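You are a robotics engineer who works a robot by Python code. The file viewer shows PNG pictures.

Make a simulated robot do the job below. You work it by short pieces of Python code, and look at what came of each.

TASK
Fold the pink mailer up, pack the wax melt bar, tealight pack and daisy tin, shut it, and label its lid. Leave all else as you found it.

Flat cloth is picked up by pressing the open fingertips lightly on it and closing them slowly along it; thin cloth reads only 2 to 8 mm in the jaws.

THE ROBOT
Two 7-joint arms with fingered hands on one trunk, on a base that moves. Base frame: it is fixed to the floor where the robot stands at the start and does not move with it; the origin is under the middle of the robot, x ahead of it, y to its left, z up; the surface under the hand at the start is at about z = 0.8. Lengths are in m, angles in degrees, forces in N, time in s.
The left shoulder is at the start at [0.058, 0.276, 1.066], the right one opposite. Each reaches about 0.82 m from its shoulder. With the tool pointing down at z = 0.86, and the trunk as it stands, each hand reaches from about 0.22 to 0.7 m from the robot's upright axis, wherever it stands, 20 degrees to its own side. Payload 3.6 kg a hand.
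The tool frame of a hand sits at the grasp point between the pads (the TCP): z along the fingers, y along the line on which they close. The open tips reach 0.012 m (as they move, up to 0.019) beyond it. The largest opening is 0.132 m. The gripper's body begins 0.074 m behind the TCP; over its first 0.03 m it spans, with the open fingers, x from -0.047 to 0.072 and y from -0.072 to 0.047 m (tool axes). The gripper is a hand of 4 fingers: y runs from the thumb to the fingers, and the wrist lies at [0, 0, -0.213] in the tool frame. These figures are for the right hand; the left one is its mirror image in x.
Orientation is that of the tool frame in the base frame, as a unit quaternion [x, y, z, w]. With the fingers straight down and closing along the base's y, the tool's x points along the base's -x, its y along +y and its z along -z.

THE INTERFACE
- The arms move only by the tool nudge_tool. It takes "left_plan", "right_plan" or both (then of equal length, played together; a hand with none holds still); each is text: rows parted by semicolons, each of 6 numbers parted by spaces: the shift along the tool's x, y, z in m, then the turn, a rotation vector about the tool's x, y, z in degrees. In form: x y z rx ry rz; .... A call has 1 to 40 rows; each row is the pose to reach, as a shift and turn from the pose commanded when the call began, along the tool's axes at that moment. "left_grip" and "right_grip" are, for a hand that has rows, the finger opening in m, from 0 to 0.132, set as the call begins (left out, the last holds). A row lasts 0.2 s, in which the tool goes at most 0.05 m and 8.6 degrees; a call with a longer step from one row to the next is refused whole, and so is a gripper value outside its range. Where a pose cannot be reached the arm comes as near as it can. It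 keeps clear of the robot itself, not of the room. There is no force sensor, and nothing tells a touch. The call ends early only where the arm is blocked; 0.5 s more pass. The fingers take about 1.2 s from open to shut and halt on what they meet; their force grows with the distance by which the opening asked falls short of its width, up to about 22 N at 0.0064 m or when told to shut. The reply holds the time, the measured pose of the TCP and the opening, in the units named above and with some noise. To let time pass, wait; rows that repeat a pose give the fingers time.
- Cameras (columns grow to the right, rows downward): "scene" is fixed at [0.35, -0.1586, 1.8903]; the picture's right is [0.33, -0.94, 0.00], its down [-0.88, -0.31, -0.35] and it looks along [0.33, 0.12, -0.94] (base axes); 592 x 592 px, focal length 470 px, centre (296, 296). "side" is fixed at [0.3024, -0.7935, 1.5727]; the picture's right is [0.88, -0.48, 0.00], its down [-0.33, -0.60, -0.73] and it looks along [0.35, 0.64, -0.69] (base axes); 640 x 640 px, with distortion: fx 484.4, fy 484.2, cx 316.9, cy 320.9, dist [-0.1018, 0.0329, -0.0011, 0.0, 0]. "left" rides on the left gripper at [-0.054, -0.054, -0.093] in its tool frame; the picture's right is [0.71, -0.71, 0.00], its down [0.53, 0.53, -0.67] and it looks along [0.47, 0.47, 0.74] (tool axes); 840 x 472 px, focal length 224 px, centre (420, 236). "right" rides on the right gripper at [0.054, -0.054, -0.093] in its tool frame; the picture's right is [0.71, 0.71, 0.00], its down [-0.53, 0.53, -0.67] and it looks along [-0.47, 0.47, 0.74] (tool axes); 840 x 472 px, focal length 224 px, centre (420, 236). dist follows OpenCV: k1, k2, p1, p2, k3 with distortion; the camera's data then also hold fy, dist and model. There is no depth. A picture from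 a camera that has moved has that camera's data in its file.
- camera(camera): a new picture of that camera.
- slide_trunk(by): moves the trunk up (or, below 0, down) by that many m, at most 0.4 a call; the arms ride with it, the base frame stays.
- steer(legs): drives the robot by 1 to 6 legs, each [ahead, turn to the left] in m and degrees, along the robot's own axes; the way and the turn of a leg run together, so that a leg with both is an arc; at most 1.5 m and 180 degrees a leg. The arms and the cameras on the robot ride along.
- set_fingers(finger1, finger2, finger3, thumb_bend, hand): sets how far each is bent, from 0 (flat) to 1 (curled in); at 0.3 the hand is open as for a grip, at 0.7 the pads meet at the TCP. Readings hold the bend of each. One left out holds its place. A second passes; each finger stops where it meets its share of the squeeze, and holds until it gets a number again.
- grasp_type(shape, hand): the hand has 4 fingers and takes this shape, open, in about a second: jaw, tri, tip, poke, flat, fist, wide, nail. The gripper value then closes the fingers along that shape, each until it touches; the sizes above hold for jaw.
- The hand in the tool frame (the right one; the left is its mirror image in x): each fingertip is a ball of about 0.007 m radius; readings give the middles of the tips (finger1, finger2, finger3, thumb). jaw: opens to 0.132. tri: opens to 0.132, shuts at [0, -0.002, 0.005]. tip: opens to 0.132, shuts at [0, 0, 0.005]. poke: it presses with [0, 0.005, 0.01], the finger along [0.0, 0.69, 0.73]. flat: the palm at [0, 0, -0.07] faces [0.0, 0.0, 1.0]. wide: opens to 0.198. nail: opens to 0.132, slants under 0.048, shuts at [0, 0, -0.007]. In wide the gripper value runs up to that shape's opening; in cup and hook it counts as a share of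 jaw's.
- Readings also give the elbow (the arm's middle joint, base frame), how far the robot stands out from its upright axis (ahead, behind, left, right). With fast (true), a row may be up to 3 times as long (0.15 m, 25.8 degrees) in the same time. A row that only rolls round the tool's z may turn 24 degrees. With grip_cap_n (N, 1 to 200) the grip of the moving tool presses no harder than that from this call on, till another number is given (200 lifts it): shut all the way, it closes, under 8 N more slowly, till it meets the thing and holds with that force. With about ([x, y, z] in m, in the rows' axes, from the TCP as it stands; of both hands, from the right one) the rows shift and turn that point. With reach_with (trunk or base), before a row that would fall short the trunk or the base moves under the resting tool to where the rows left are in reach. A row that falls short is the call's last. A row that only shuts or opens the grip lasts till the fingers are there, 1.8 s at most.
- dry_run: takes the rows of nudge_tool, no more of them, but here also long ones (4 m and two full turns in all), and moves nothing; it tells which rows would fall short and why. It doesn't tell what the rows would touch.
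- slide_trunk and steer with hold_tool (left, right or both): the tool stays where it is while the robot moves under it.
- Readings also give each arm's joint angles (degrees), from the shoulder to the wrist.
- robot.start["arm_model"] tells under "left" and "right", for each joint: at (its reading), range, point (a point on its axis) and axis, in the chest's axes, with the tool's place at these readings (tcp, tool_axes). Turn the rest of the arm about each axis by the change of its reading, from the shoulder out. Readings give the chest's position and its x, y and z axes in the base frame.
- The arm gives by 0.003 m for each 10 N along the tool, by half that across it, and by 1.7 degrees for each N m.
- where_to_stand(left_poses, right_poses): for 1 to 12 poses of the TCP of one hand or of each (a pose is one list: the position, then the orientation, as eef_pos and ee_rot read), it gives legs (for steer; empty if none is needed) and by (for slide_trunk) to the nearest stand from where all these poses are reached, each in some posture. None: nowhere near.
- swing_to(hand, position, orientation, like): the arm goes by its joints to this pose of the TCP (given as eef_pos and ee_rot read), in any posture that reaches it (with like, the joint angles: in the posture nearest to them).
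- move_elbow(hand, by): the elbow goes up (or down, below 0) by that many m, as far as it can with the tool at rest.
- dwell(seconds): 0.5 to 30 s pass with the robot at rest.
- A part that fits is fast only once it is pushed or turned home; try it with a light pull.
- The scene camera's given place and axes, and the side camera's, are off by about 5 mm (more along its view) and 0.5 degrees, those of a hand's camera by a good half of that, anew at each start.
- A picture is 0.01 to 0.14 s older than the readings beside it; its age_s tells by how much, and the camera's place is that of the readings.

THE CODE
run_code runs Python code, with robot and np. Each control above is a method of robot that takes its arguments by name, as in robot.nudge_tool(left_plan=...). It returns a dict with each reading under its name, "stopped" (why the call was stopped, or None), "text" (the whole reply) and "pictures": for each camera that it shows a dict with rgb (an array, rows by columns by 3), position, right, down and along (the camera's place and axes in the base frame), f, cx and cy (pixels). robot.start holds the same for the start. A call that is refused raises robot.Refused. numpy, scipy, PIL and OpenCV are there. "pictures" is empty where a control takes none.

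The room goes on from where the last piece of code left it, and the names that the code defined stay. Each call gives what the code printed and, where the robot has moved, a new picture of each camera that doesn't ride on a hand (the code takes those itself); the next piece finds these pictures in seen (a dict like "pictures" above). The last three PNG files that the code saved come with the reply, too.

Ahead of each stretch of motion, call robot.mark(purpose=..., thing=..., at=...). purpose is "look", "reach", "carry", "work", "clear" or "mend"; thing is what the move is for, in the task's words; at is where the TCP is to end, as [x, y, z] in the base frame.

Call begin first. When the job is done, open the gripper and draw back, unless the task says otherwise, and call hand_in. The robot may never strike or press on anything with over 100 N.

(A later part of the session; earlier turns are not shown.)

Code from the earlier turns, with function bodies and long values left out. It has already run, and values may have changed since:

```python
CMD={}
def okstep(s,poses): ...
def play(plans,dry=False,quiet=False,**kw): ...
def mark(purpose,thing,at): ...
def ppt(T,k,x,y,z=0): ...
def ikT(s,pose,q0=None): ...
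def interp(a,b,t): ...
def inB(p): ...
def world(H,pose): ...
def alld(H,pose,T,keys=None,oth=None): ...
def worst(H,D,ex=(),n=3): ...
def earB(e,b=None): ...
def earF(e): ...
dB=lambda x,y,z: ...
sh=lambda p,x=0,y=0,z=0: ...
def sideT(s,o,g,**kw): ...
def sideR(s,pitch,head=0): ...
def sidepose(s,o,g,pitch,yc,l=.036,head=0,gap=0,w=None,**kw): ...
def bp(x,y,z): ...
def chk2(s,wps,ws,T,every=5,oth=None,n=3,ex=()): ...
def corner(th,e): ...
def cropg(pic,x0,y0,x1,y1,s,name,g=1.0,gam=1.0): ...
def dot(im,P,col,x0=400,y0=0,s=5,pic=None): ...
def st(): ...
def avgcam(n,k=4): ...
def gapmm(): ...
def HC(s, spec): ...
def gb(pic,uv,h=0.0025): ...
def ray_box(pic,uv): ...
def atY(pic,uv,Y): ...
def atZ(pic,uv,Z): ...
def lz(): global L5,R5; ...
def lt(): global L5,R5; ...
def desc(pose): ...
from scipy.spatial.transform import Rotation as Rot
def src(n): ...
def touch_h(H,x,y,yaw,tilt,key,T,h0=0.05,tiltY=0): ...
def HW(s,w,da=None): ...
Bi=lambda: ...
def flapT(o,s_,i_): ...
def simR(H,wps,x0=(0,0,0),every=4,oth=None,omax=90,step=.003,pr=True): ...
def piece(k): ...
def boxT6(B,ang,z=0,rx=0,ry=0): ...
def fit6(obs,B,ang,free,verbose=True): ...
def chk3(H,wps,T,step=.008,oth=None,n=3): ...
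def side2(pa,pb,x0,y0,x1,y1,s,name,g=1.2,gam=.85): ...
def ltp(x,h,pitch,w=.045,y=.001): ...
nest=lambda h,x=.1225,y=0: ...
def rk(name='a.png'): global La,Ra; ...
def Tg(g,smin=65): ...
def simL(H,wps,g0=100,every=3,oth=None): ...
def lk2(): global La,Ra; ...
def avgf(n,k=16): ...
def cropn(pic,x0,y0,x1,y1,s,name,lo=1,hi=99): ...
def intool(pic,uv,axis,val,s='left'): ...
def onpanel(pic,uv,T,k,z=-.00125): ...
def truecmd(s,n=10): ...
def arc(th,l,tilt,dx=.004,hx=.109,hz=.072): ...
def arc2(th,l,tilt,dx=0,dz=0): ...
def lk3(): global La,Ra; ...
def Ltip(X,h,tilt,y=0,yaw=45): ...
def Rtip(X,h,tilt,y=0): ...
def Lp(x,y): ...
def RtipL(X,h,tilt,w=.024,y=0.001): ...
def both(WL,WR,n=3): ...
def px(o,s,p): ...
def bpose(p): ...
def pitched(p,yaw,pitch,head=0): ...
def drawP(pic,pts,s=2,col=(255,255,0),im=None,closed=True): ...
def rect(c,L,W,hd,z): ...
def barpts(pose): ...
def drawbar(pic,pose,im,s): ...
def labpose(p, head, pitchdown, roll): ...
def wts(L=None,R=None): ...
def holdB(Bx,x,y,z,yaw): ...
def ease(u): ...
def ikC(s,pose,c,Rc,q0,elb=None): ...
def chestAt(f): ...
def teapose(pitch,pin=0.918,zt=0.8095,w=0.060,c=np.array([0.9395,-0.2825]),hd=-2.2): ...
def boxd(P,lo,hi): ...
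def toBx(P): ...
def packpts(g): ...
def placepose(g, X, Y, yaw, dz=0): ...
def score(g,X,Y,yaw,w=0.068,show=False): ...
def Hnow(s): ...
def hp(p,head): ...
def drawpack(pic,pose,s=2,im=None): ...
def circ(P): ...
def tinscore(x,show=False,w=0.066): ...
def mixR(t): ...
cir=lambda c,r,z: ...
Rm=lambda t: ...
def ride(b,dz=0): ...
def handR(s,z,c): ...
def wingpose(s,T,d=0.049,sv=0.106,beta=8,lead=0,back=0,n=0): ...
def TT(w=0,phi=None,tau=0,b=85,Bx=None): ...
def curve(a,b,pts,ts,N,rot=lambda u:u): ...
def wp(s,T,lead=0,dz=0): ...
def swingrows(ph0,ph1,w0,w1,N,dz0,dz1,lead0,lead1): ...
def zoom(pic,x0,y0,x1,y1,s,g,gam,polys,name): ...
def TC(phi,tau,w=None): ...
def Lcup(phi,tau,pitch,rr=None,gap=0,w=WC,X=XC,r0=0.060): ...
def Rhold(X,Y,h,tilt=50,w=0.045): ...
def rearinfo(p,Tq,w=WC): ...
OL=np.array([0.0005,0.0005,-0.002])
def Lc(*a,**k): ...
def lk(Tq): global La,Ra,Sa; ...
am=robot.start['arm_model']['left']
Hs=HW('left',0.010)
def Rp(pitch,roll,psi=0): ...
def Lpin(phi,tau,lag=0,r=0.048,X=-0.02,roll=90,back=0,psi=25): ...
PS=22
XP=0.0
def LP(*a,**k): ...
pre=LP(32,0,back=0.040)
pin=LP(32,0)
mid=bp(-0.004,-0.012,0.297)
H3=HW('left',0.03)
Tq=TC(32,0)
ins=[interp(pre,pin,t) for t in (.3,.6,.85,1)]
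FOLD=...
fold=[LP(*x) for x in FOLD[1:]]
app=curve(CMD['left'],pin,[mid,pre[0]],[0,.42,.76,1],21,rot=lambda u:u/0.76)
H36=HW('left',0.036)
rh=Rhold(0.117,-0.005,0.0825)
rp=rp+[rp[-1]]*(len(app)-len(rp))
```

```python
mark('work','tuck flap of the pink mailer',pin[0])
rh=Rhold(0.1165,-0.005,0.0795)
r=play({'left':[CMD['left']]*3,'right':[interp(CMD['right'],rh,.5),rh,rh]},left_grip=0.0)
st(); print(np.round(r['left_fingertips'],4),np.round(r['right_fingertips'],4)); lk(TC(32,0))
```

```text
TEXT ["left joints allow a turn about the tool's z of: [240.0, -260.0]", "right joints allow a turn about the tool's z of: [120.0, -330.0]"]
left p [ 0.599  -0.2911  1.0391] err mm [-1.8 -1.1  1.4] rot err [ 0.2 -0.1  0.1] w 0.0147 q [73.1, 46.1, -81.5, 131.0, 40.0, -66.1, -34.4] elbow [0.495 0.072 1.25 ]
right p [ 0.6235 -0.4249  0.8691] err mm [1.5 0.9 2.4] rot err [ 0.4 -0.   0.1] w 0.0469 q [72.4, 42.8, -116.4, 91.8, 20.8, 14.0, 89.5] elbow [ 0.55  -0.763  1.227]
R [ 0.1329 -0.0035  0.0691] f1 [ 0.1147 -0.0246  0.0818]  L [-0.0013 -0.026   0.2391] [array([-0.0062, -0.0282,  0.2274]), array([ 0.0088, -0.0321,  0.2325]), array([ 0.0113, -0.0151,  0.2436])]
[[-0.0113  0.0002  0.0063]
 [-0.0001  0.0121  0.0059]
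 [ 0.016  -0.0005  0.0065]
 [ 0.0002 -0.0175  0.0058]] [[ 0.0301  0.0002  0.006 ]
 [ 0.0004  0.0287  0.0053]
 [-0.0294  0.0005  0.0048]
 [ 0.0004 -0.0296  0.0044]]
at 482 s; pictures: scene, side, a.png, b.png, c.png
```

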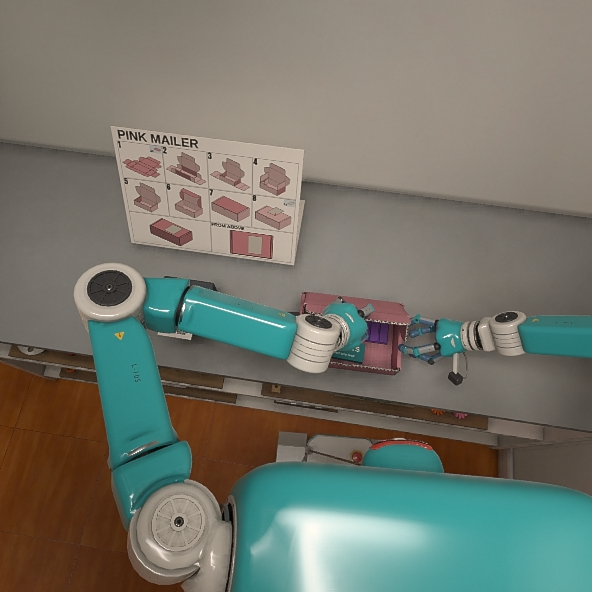

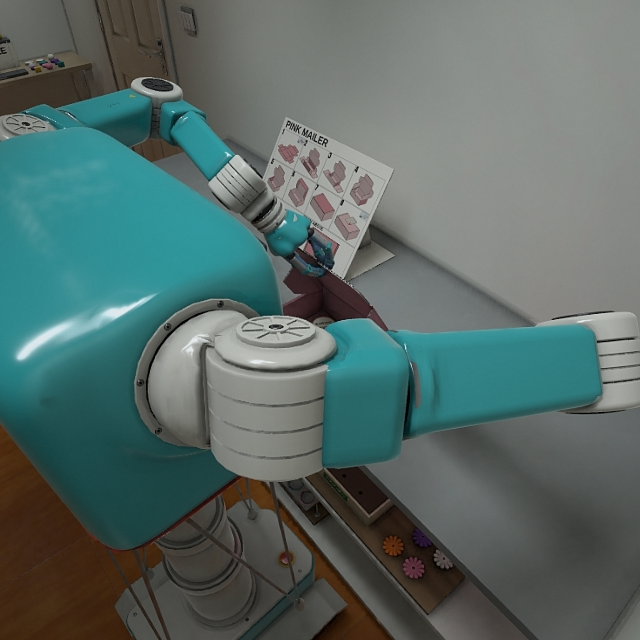

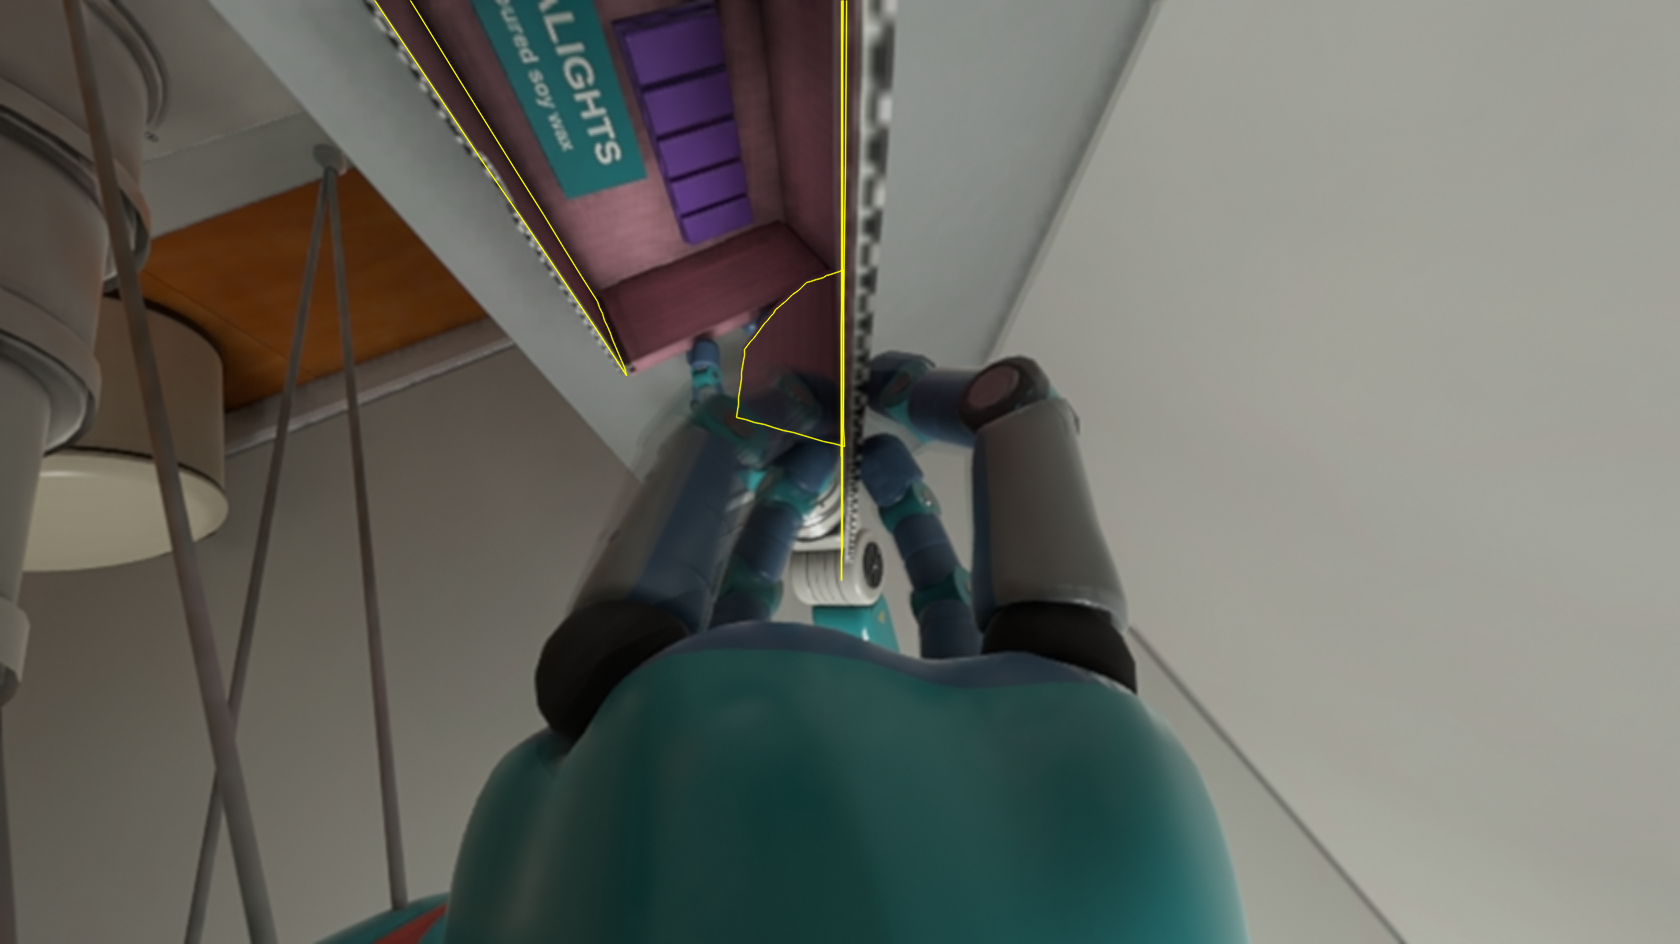

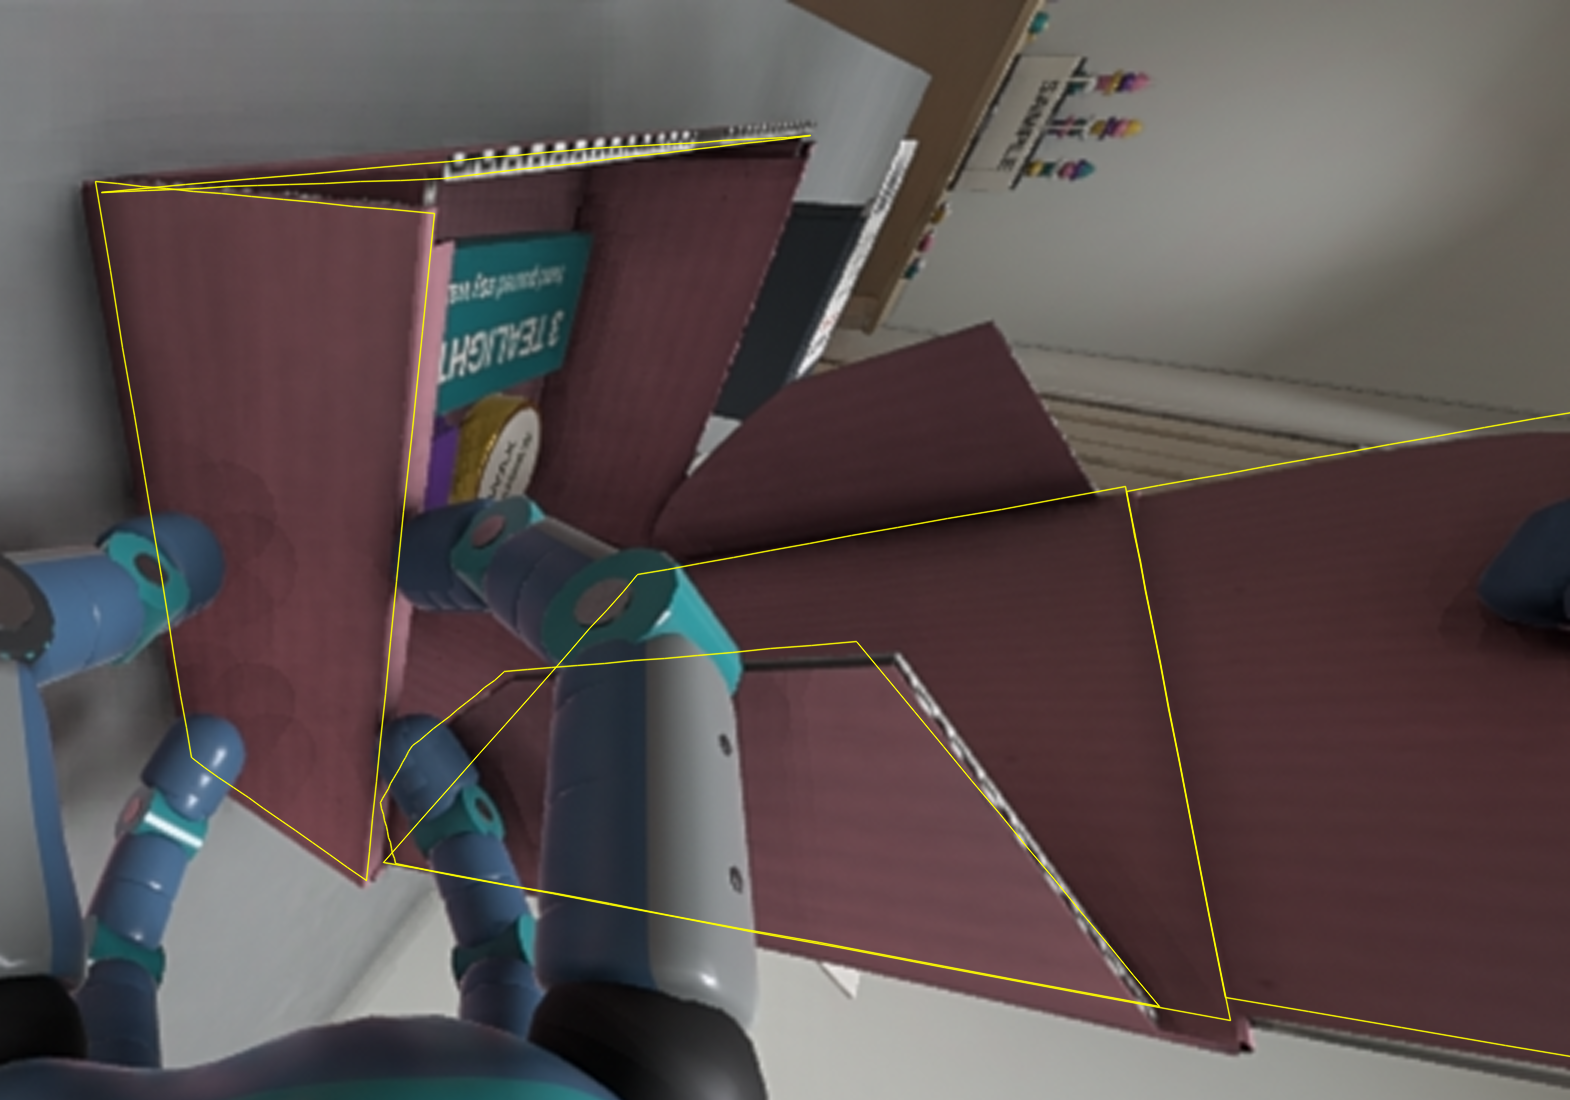

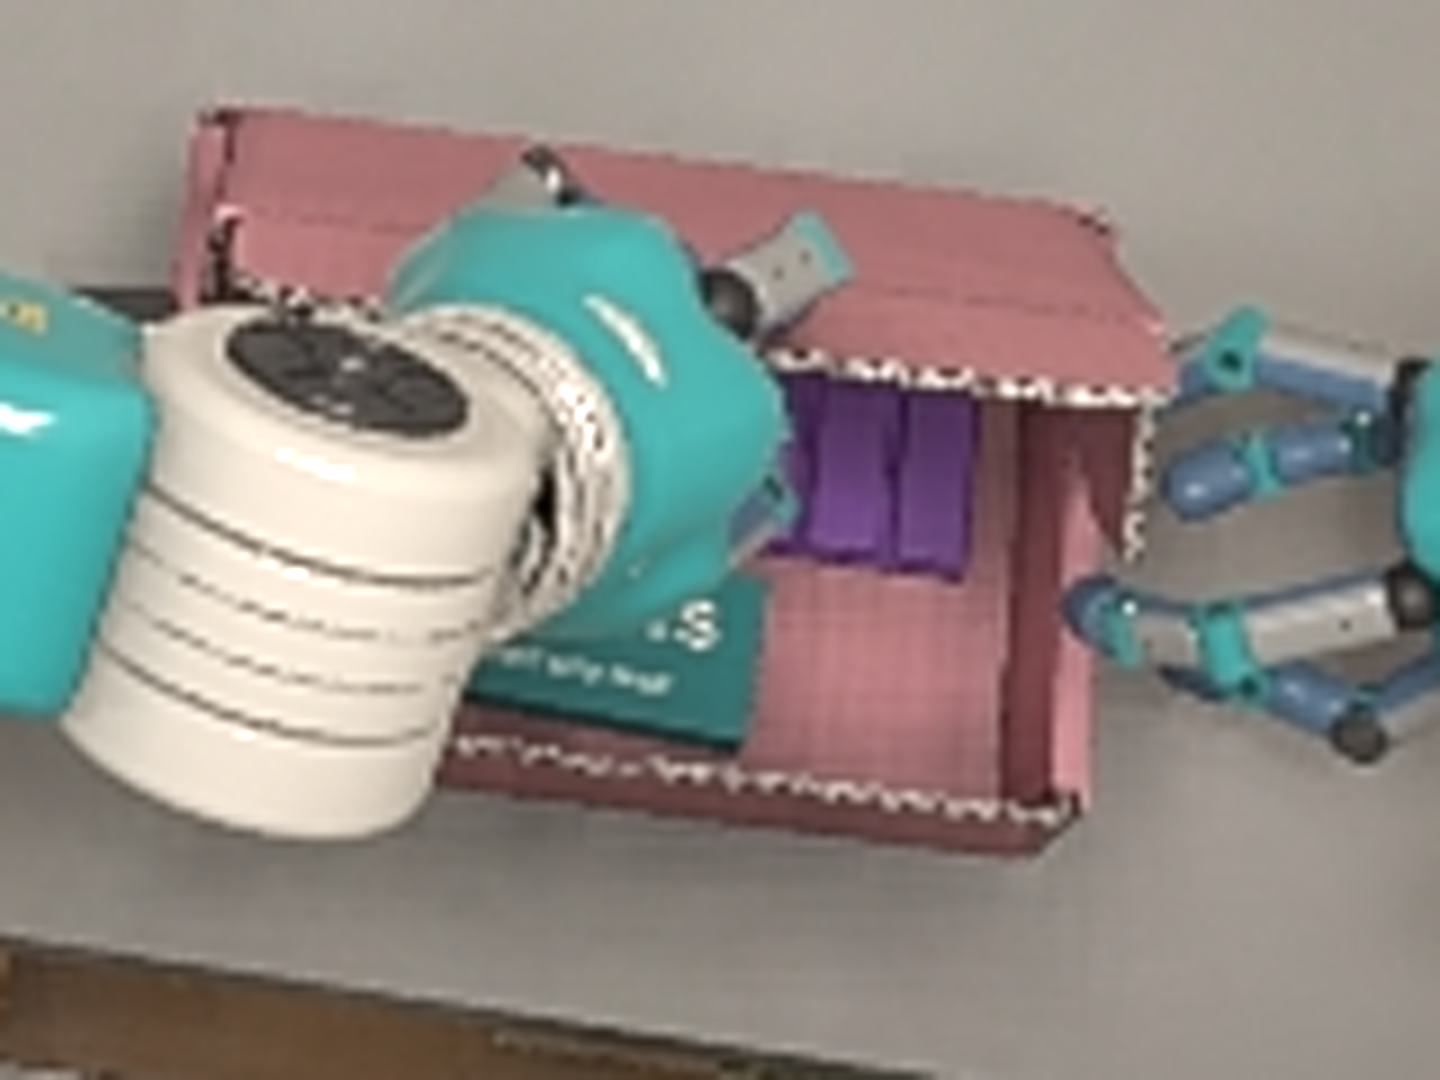

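```python
def LP(*a,**k):
    k={'X':XP,'psi':PS,'roll':90,'r':0.047,**k}; p=Lpin(*a,**k); return (p[0]+np.array([.001,.0005,-.0012]),p[1])
print(inB(LP(32,0)[0]),inB(CMD['left'][0]))
F1=[(32,3,-2),(32,8,-3),(32,14,-3),(32,21,-3),(32,28,-3),(31.5,35,-3),(31.5,42,-2),(31,49,-1),(31,56,0)]
f1=[LP(*x) for x in F1]; assert okstep('left',f1)
mark('work','tuck flap of the pink mailer',f1[-1][0])
r=play({'left':f1}); st(); print(np.round(r['left_fingertips'],4)); lk(TC(31,56))
```

```text
[-0.0024 -0.0232  0.2377] [-0.0024 -0.0242  0.2377]
TEXT ["left joints allow a turn about the tool's z of: [180.0, -340.0]"]
left p [ 0.5764 -0.2903  1.0006] err mm [-3.3  0.   2.7] rot err [-0.3  0.   0.1] w 0.0113 q [51.9, 33.5, -107.2, 122.7, -50.3, -88.0, -27.1] elbow [0.454 0.046 1.119]
R [ 0.1319 -0.0047  0.0687] f1 [ 0.1137 -0.0259  0.0814]  L [-0.0024 -0.0485  0.2006] [array([-0.0046, -0.0428,  0.197 ]), array([ 0.0024, -0.0463,  0.1975]), array([ 0.0049, -0.0474,  0.2079])]
[[-0.0053 -0.0007  0.0046]
 [ 0.0004  0.0047  0.004 ]
 [ 0.0098 -0.0006  0.0034]
 [ 0.0003 -0.0088  0.0016]]
at 484 s; pictures: scene, side, a.png, b.png, c.png
```

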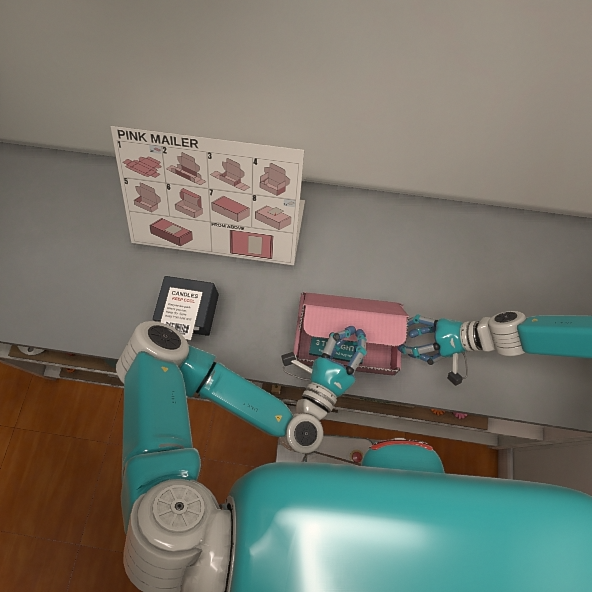

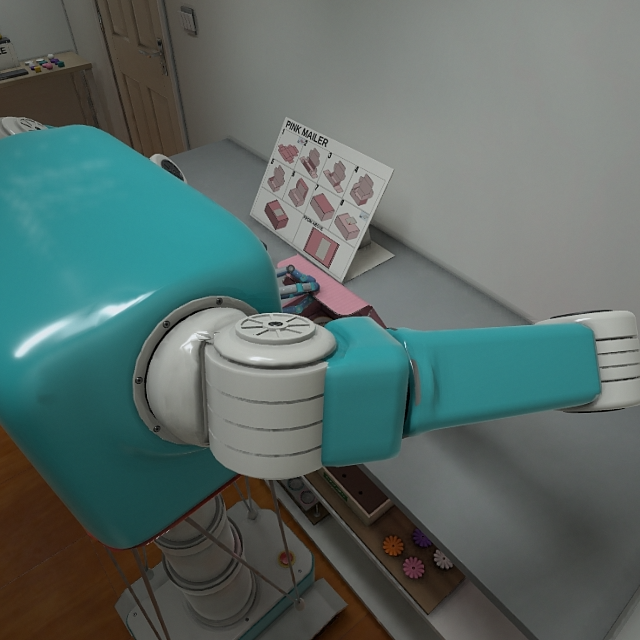

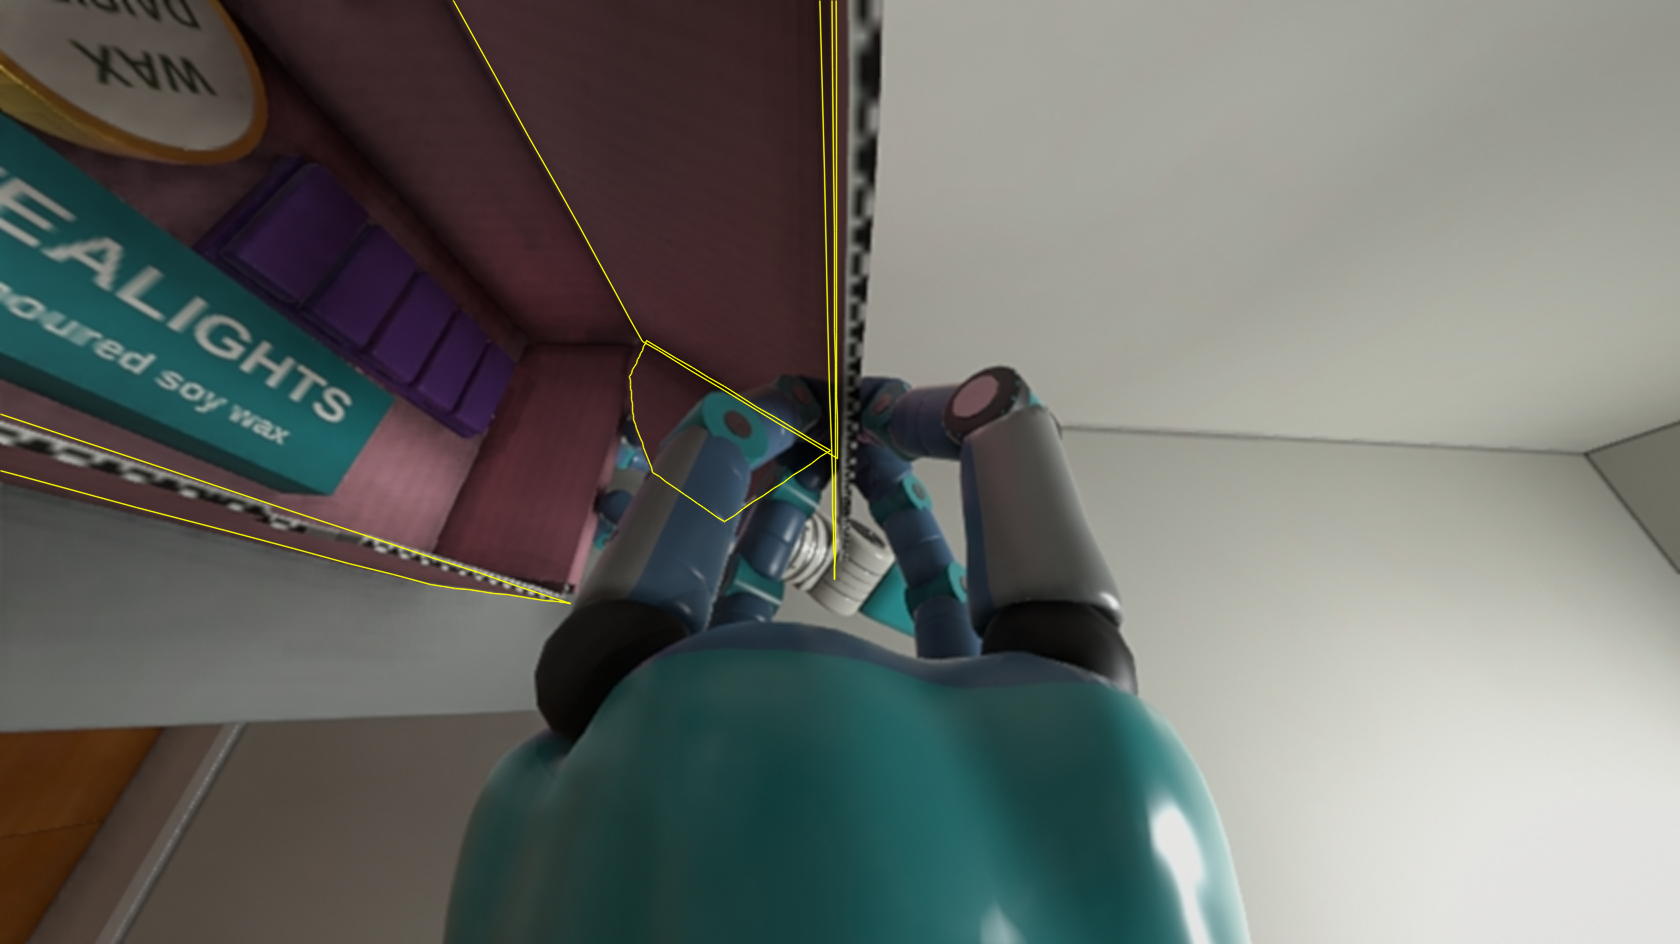

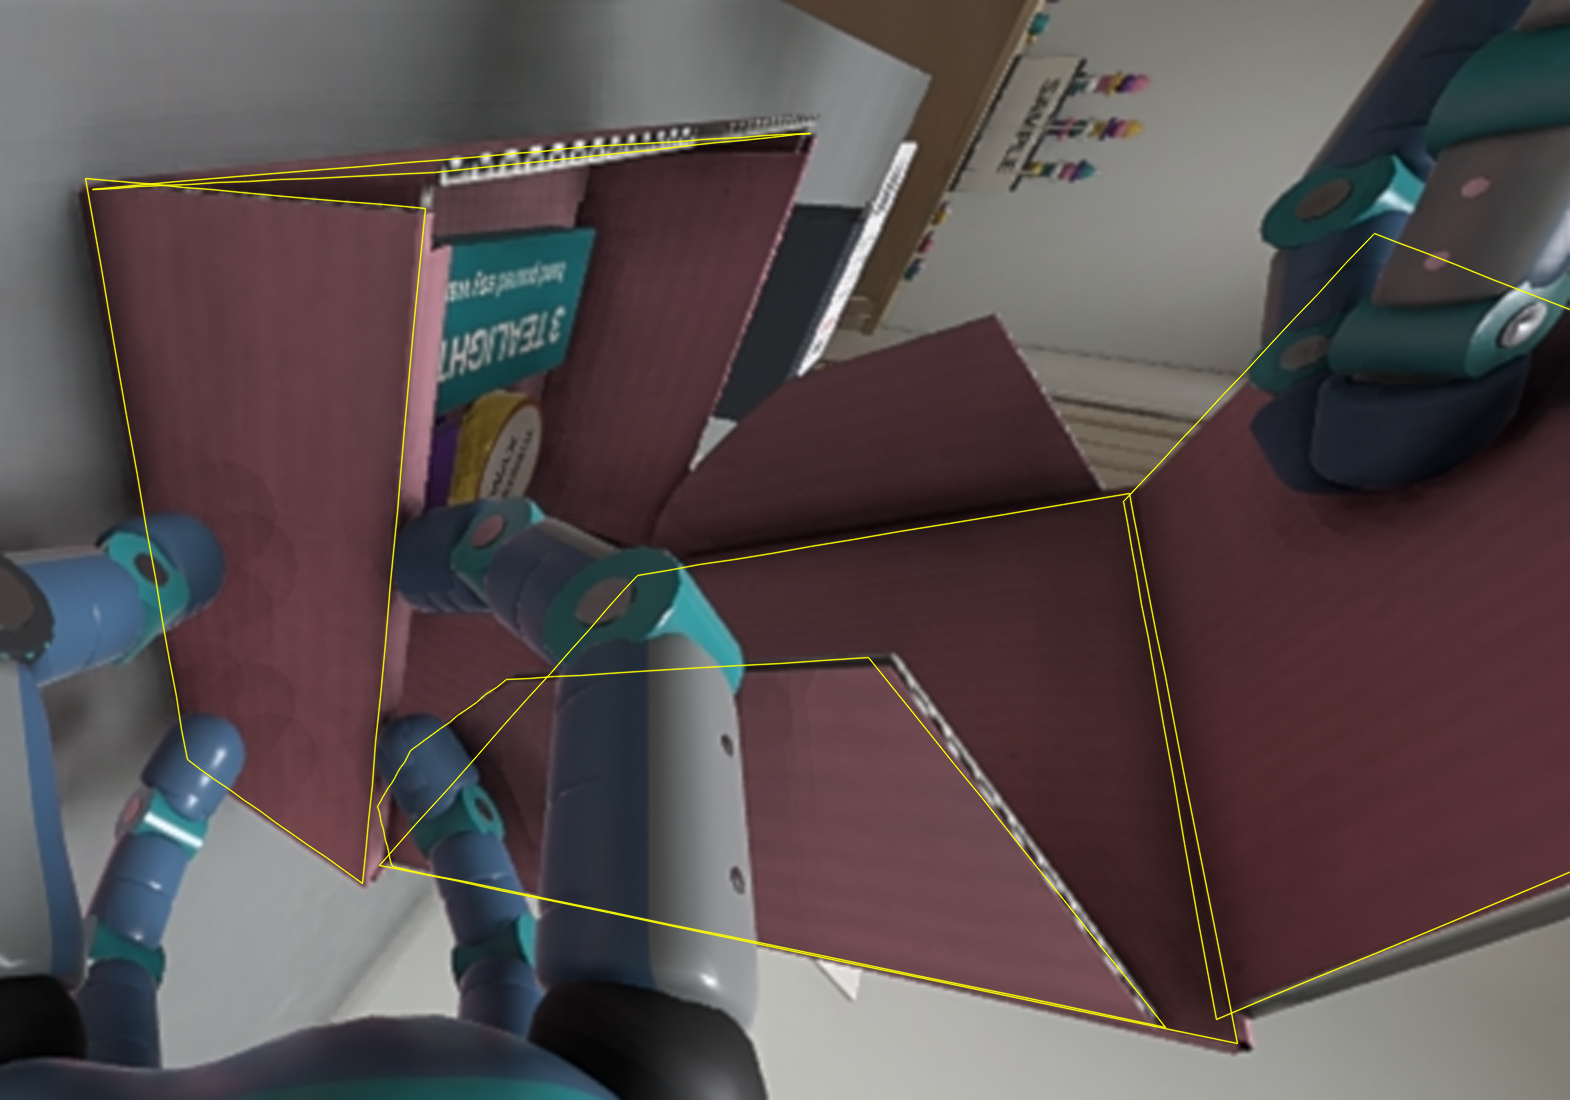

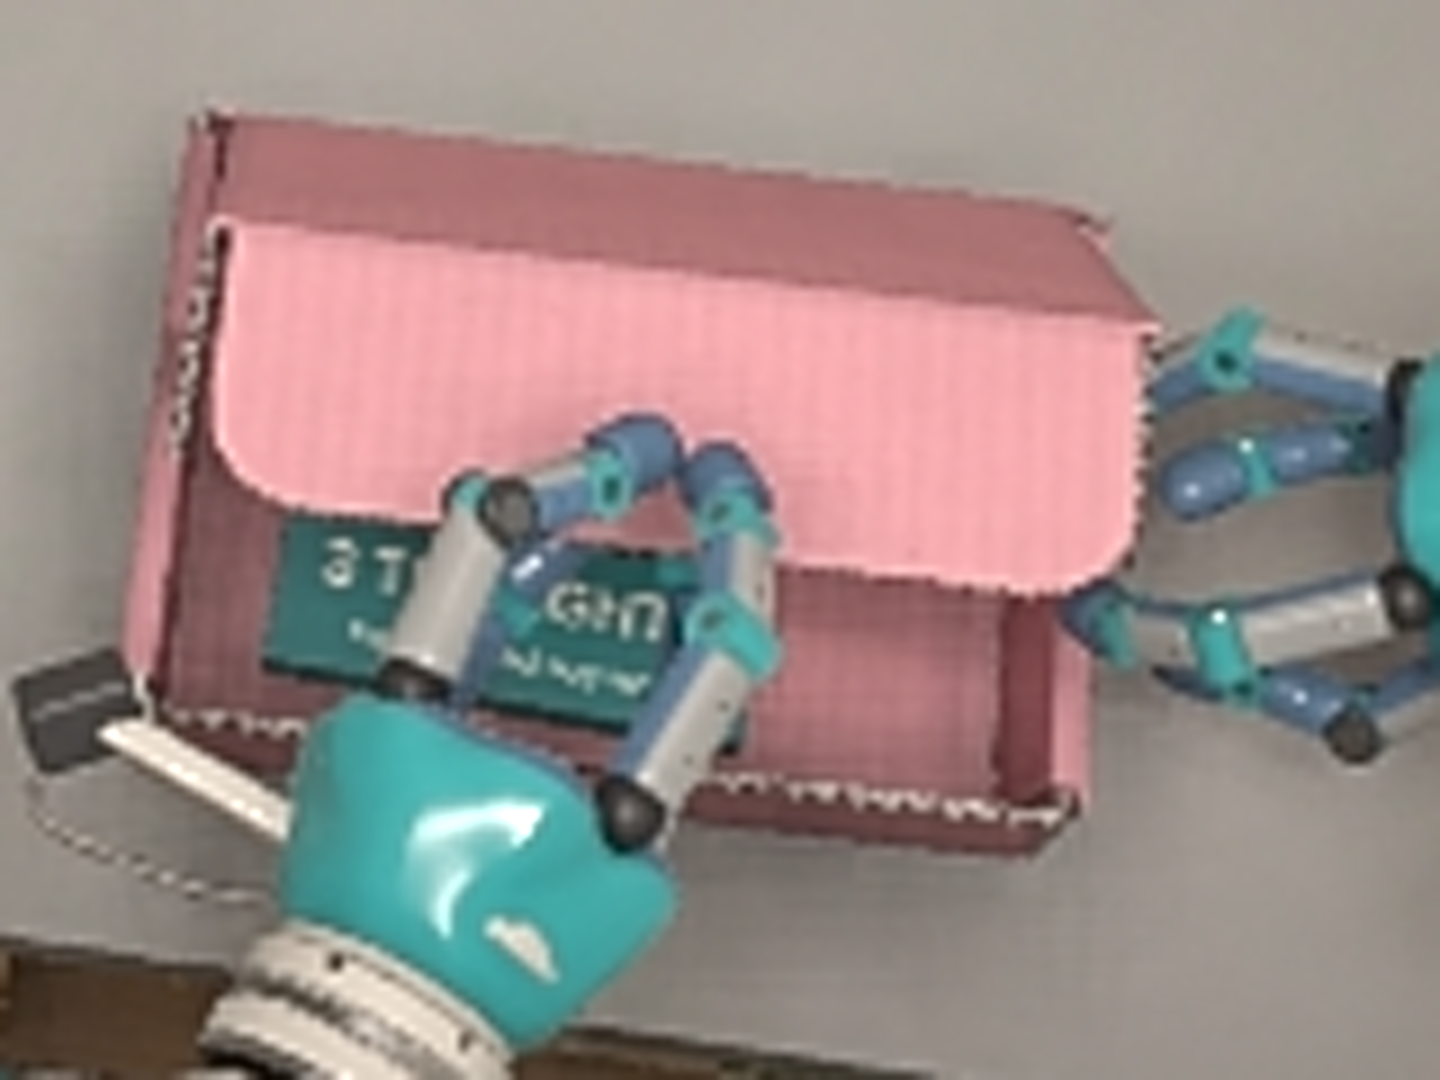

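```python
F2=[(30.5,63,0),(30,70,0),(30,77,0),(29.5,84,2),(29.5,90,5),(29.5,96,10),(29.5,101,15)]
f2=[LP(*x) for x in F2]; assert okstep('left',f2)
Hn=Hnow('left')
for x,p in zip(F2,f2): print(x,inB(p[0]).round(3),worst(Hn,alld(Hn,p,TC(*x[:2]),keys=['f','base','wL','wR','lid','iL','oL']),n=3))
mark('work','tuck flap of the pink mailer',f2[-1][0])
r=play({'left':f2}); st(); print(np.round(r['left_fingertips'],4)); lk(TC(29.5,101))
```

```text
(30.5, 63, 0) [-0.002 -0.044  0.193] [(37, 'f1tip', 'lid'), (70, 'cam', 'wL'), (80, 'palm', 'f')]
(30, 70, 0) [-0.002 -0.042  0.188] [(37, 'f1tip', 'lid'), (62, 'cam', 'wL'), (64, 'palm', 'f')]
(30, 77, 0) [-0.002 -0.041  0.181] [(37, 'f1tip', 'lid'), (47, 'palm', 'f'), (54, 'cam', 'wL')]
(29.5, 84, 2) [-0.002 -0.038  0.177] [(34, 'palm', 'f'), (37, 'f1tip', 'lid'), (47, 'cam', 'wL')]
(29.5, 90, 5) [-0.002 -0.036  0.172] [(24, 'palm', 'f'), (38, 'f1tip', 'lid'), (43, 'cam', 'wL')]
(29.5, 96, 10) [-0.002 -0.033  0.168] [(17, 'palm', 'f'), (37, 'f1tip', 'lid'), (40, 'cam', 'wL')]
(29.5, 101, 15) [-0.002 -0.03   0.165] [(13, 'palm', 'f'), (37, 'cam', 'wL'), (37, 'f1tip', 'lid')]
TEXT ["left joints allow a turn about the tool's z of: [160.0, -190.0]"]
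left p [ 0.5898 -0.2899  0.9699] err mm [-4.8  0.1  5.3] rot err [-0.4 -0.7 -0.4] w 0.0109 q [46.5, 23.7, -113.3, 90.9, -79.0, -95.3, -16.7] elbow [0.438 0.003 1.076]
R [ 0.1317 -0.0051  0.0689] f1 [ 0.1143 -0.0256  0.0807]  L [-0.0026 -0.0351  0.1699] [array([-0.0047, -0.0284,  0.1696]), array([ 0.0027, -0.0321,  0.1671]), array([ 0.0047, -0.0378,  0.1769])]
[[-0.0053 -0.0007  0.0046]
 [ 0.0003  0.0058  0.0034]
 [ 0.0098 -0.0006  0.0034]
 [ 0.0003 -0.0088  0.0016]]
at 486 s; pictures: scene, side, a.png, b.png, c.png
```

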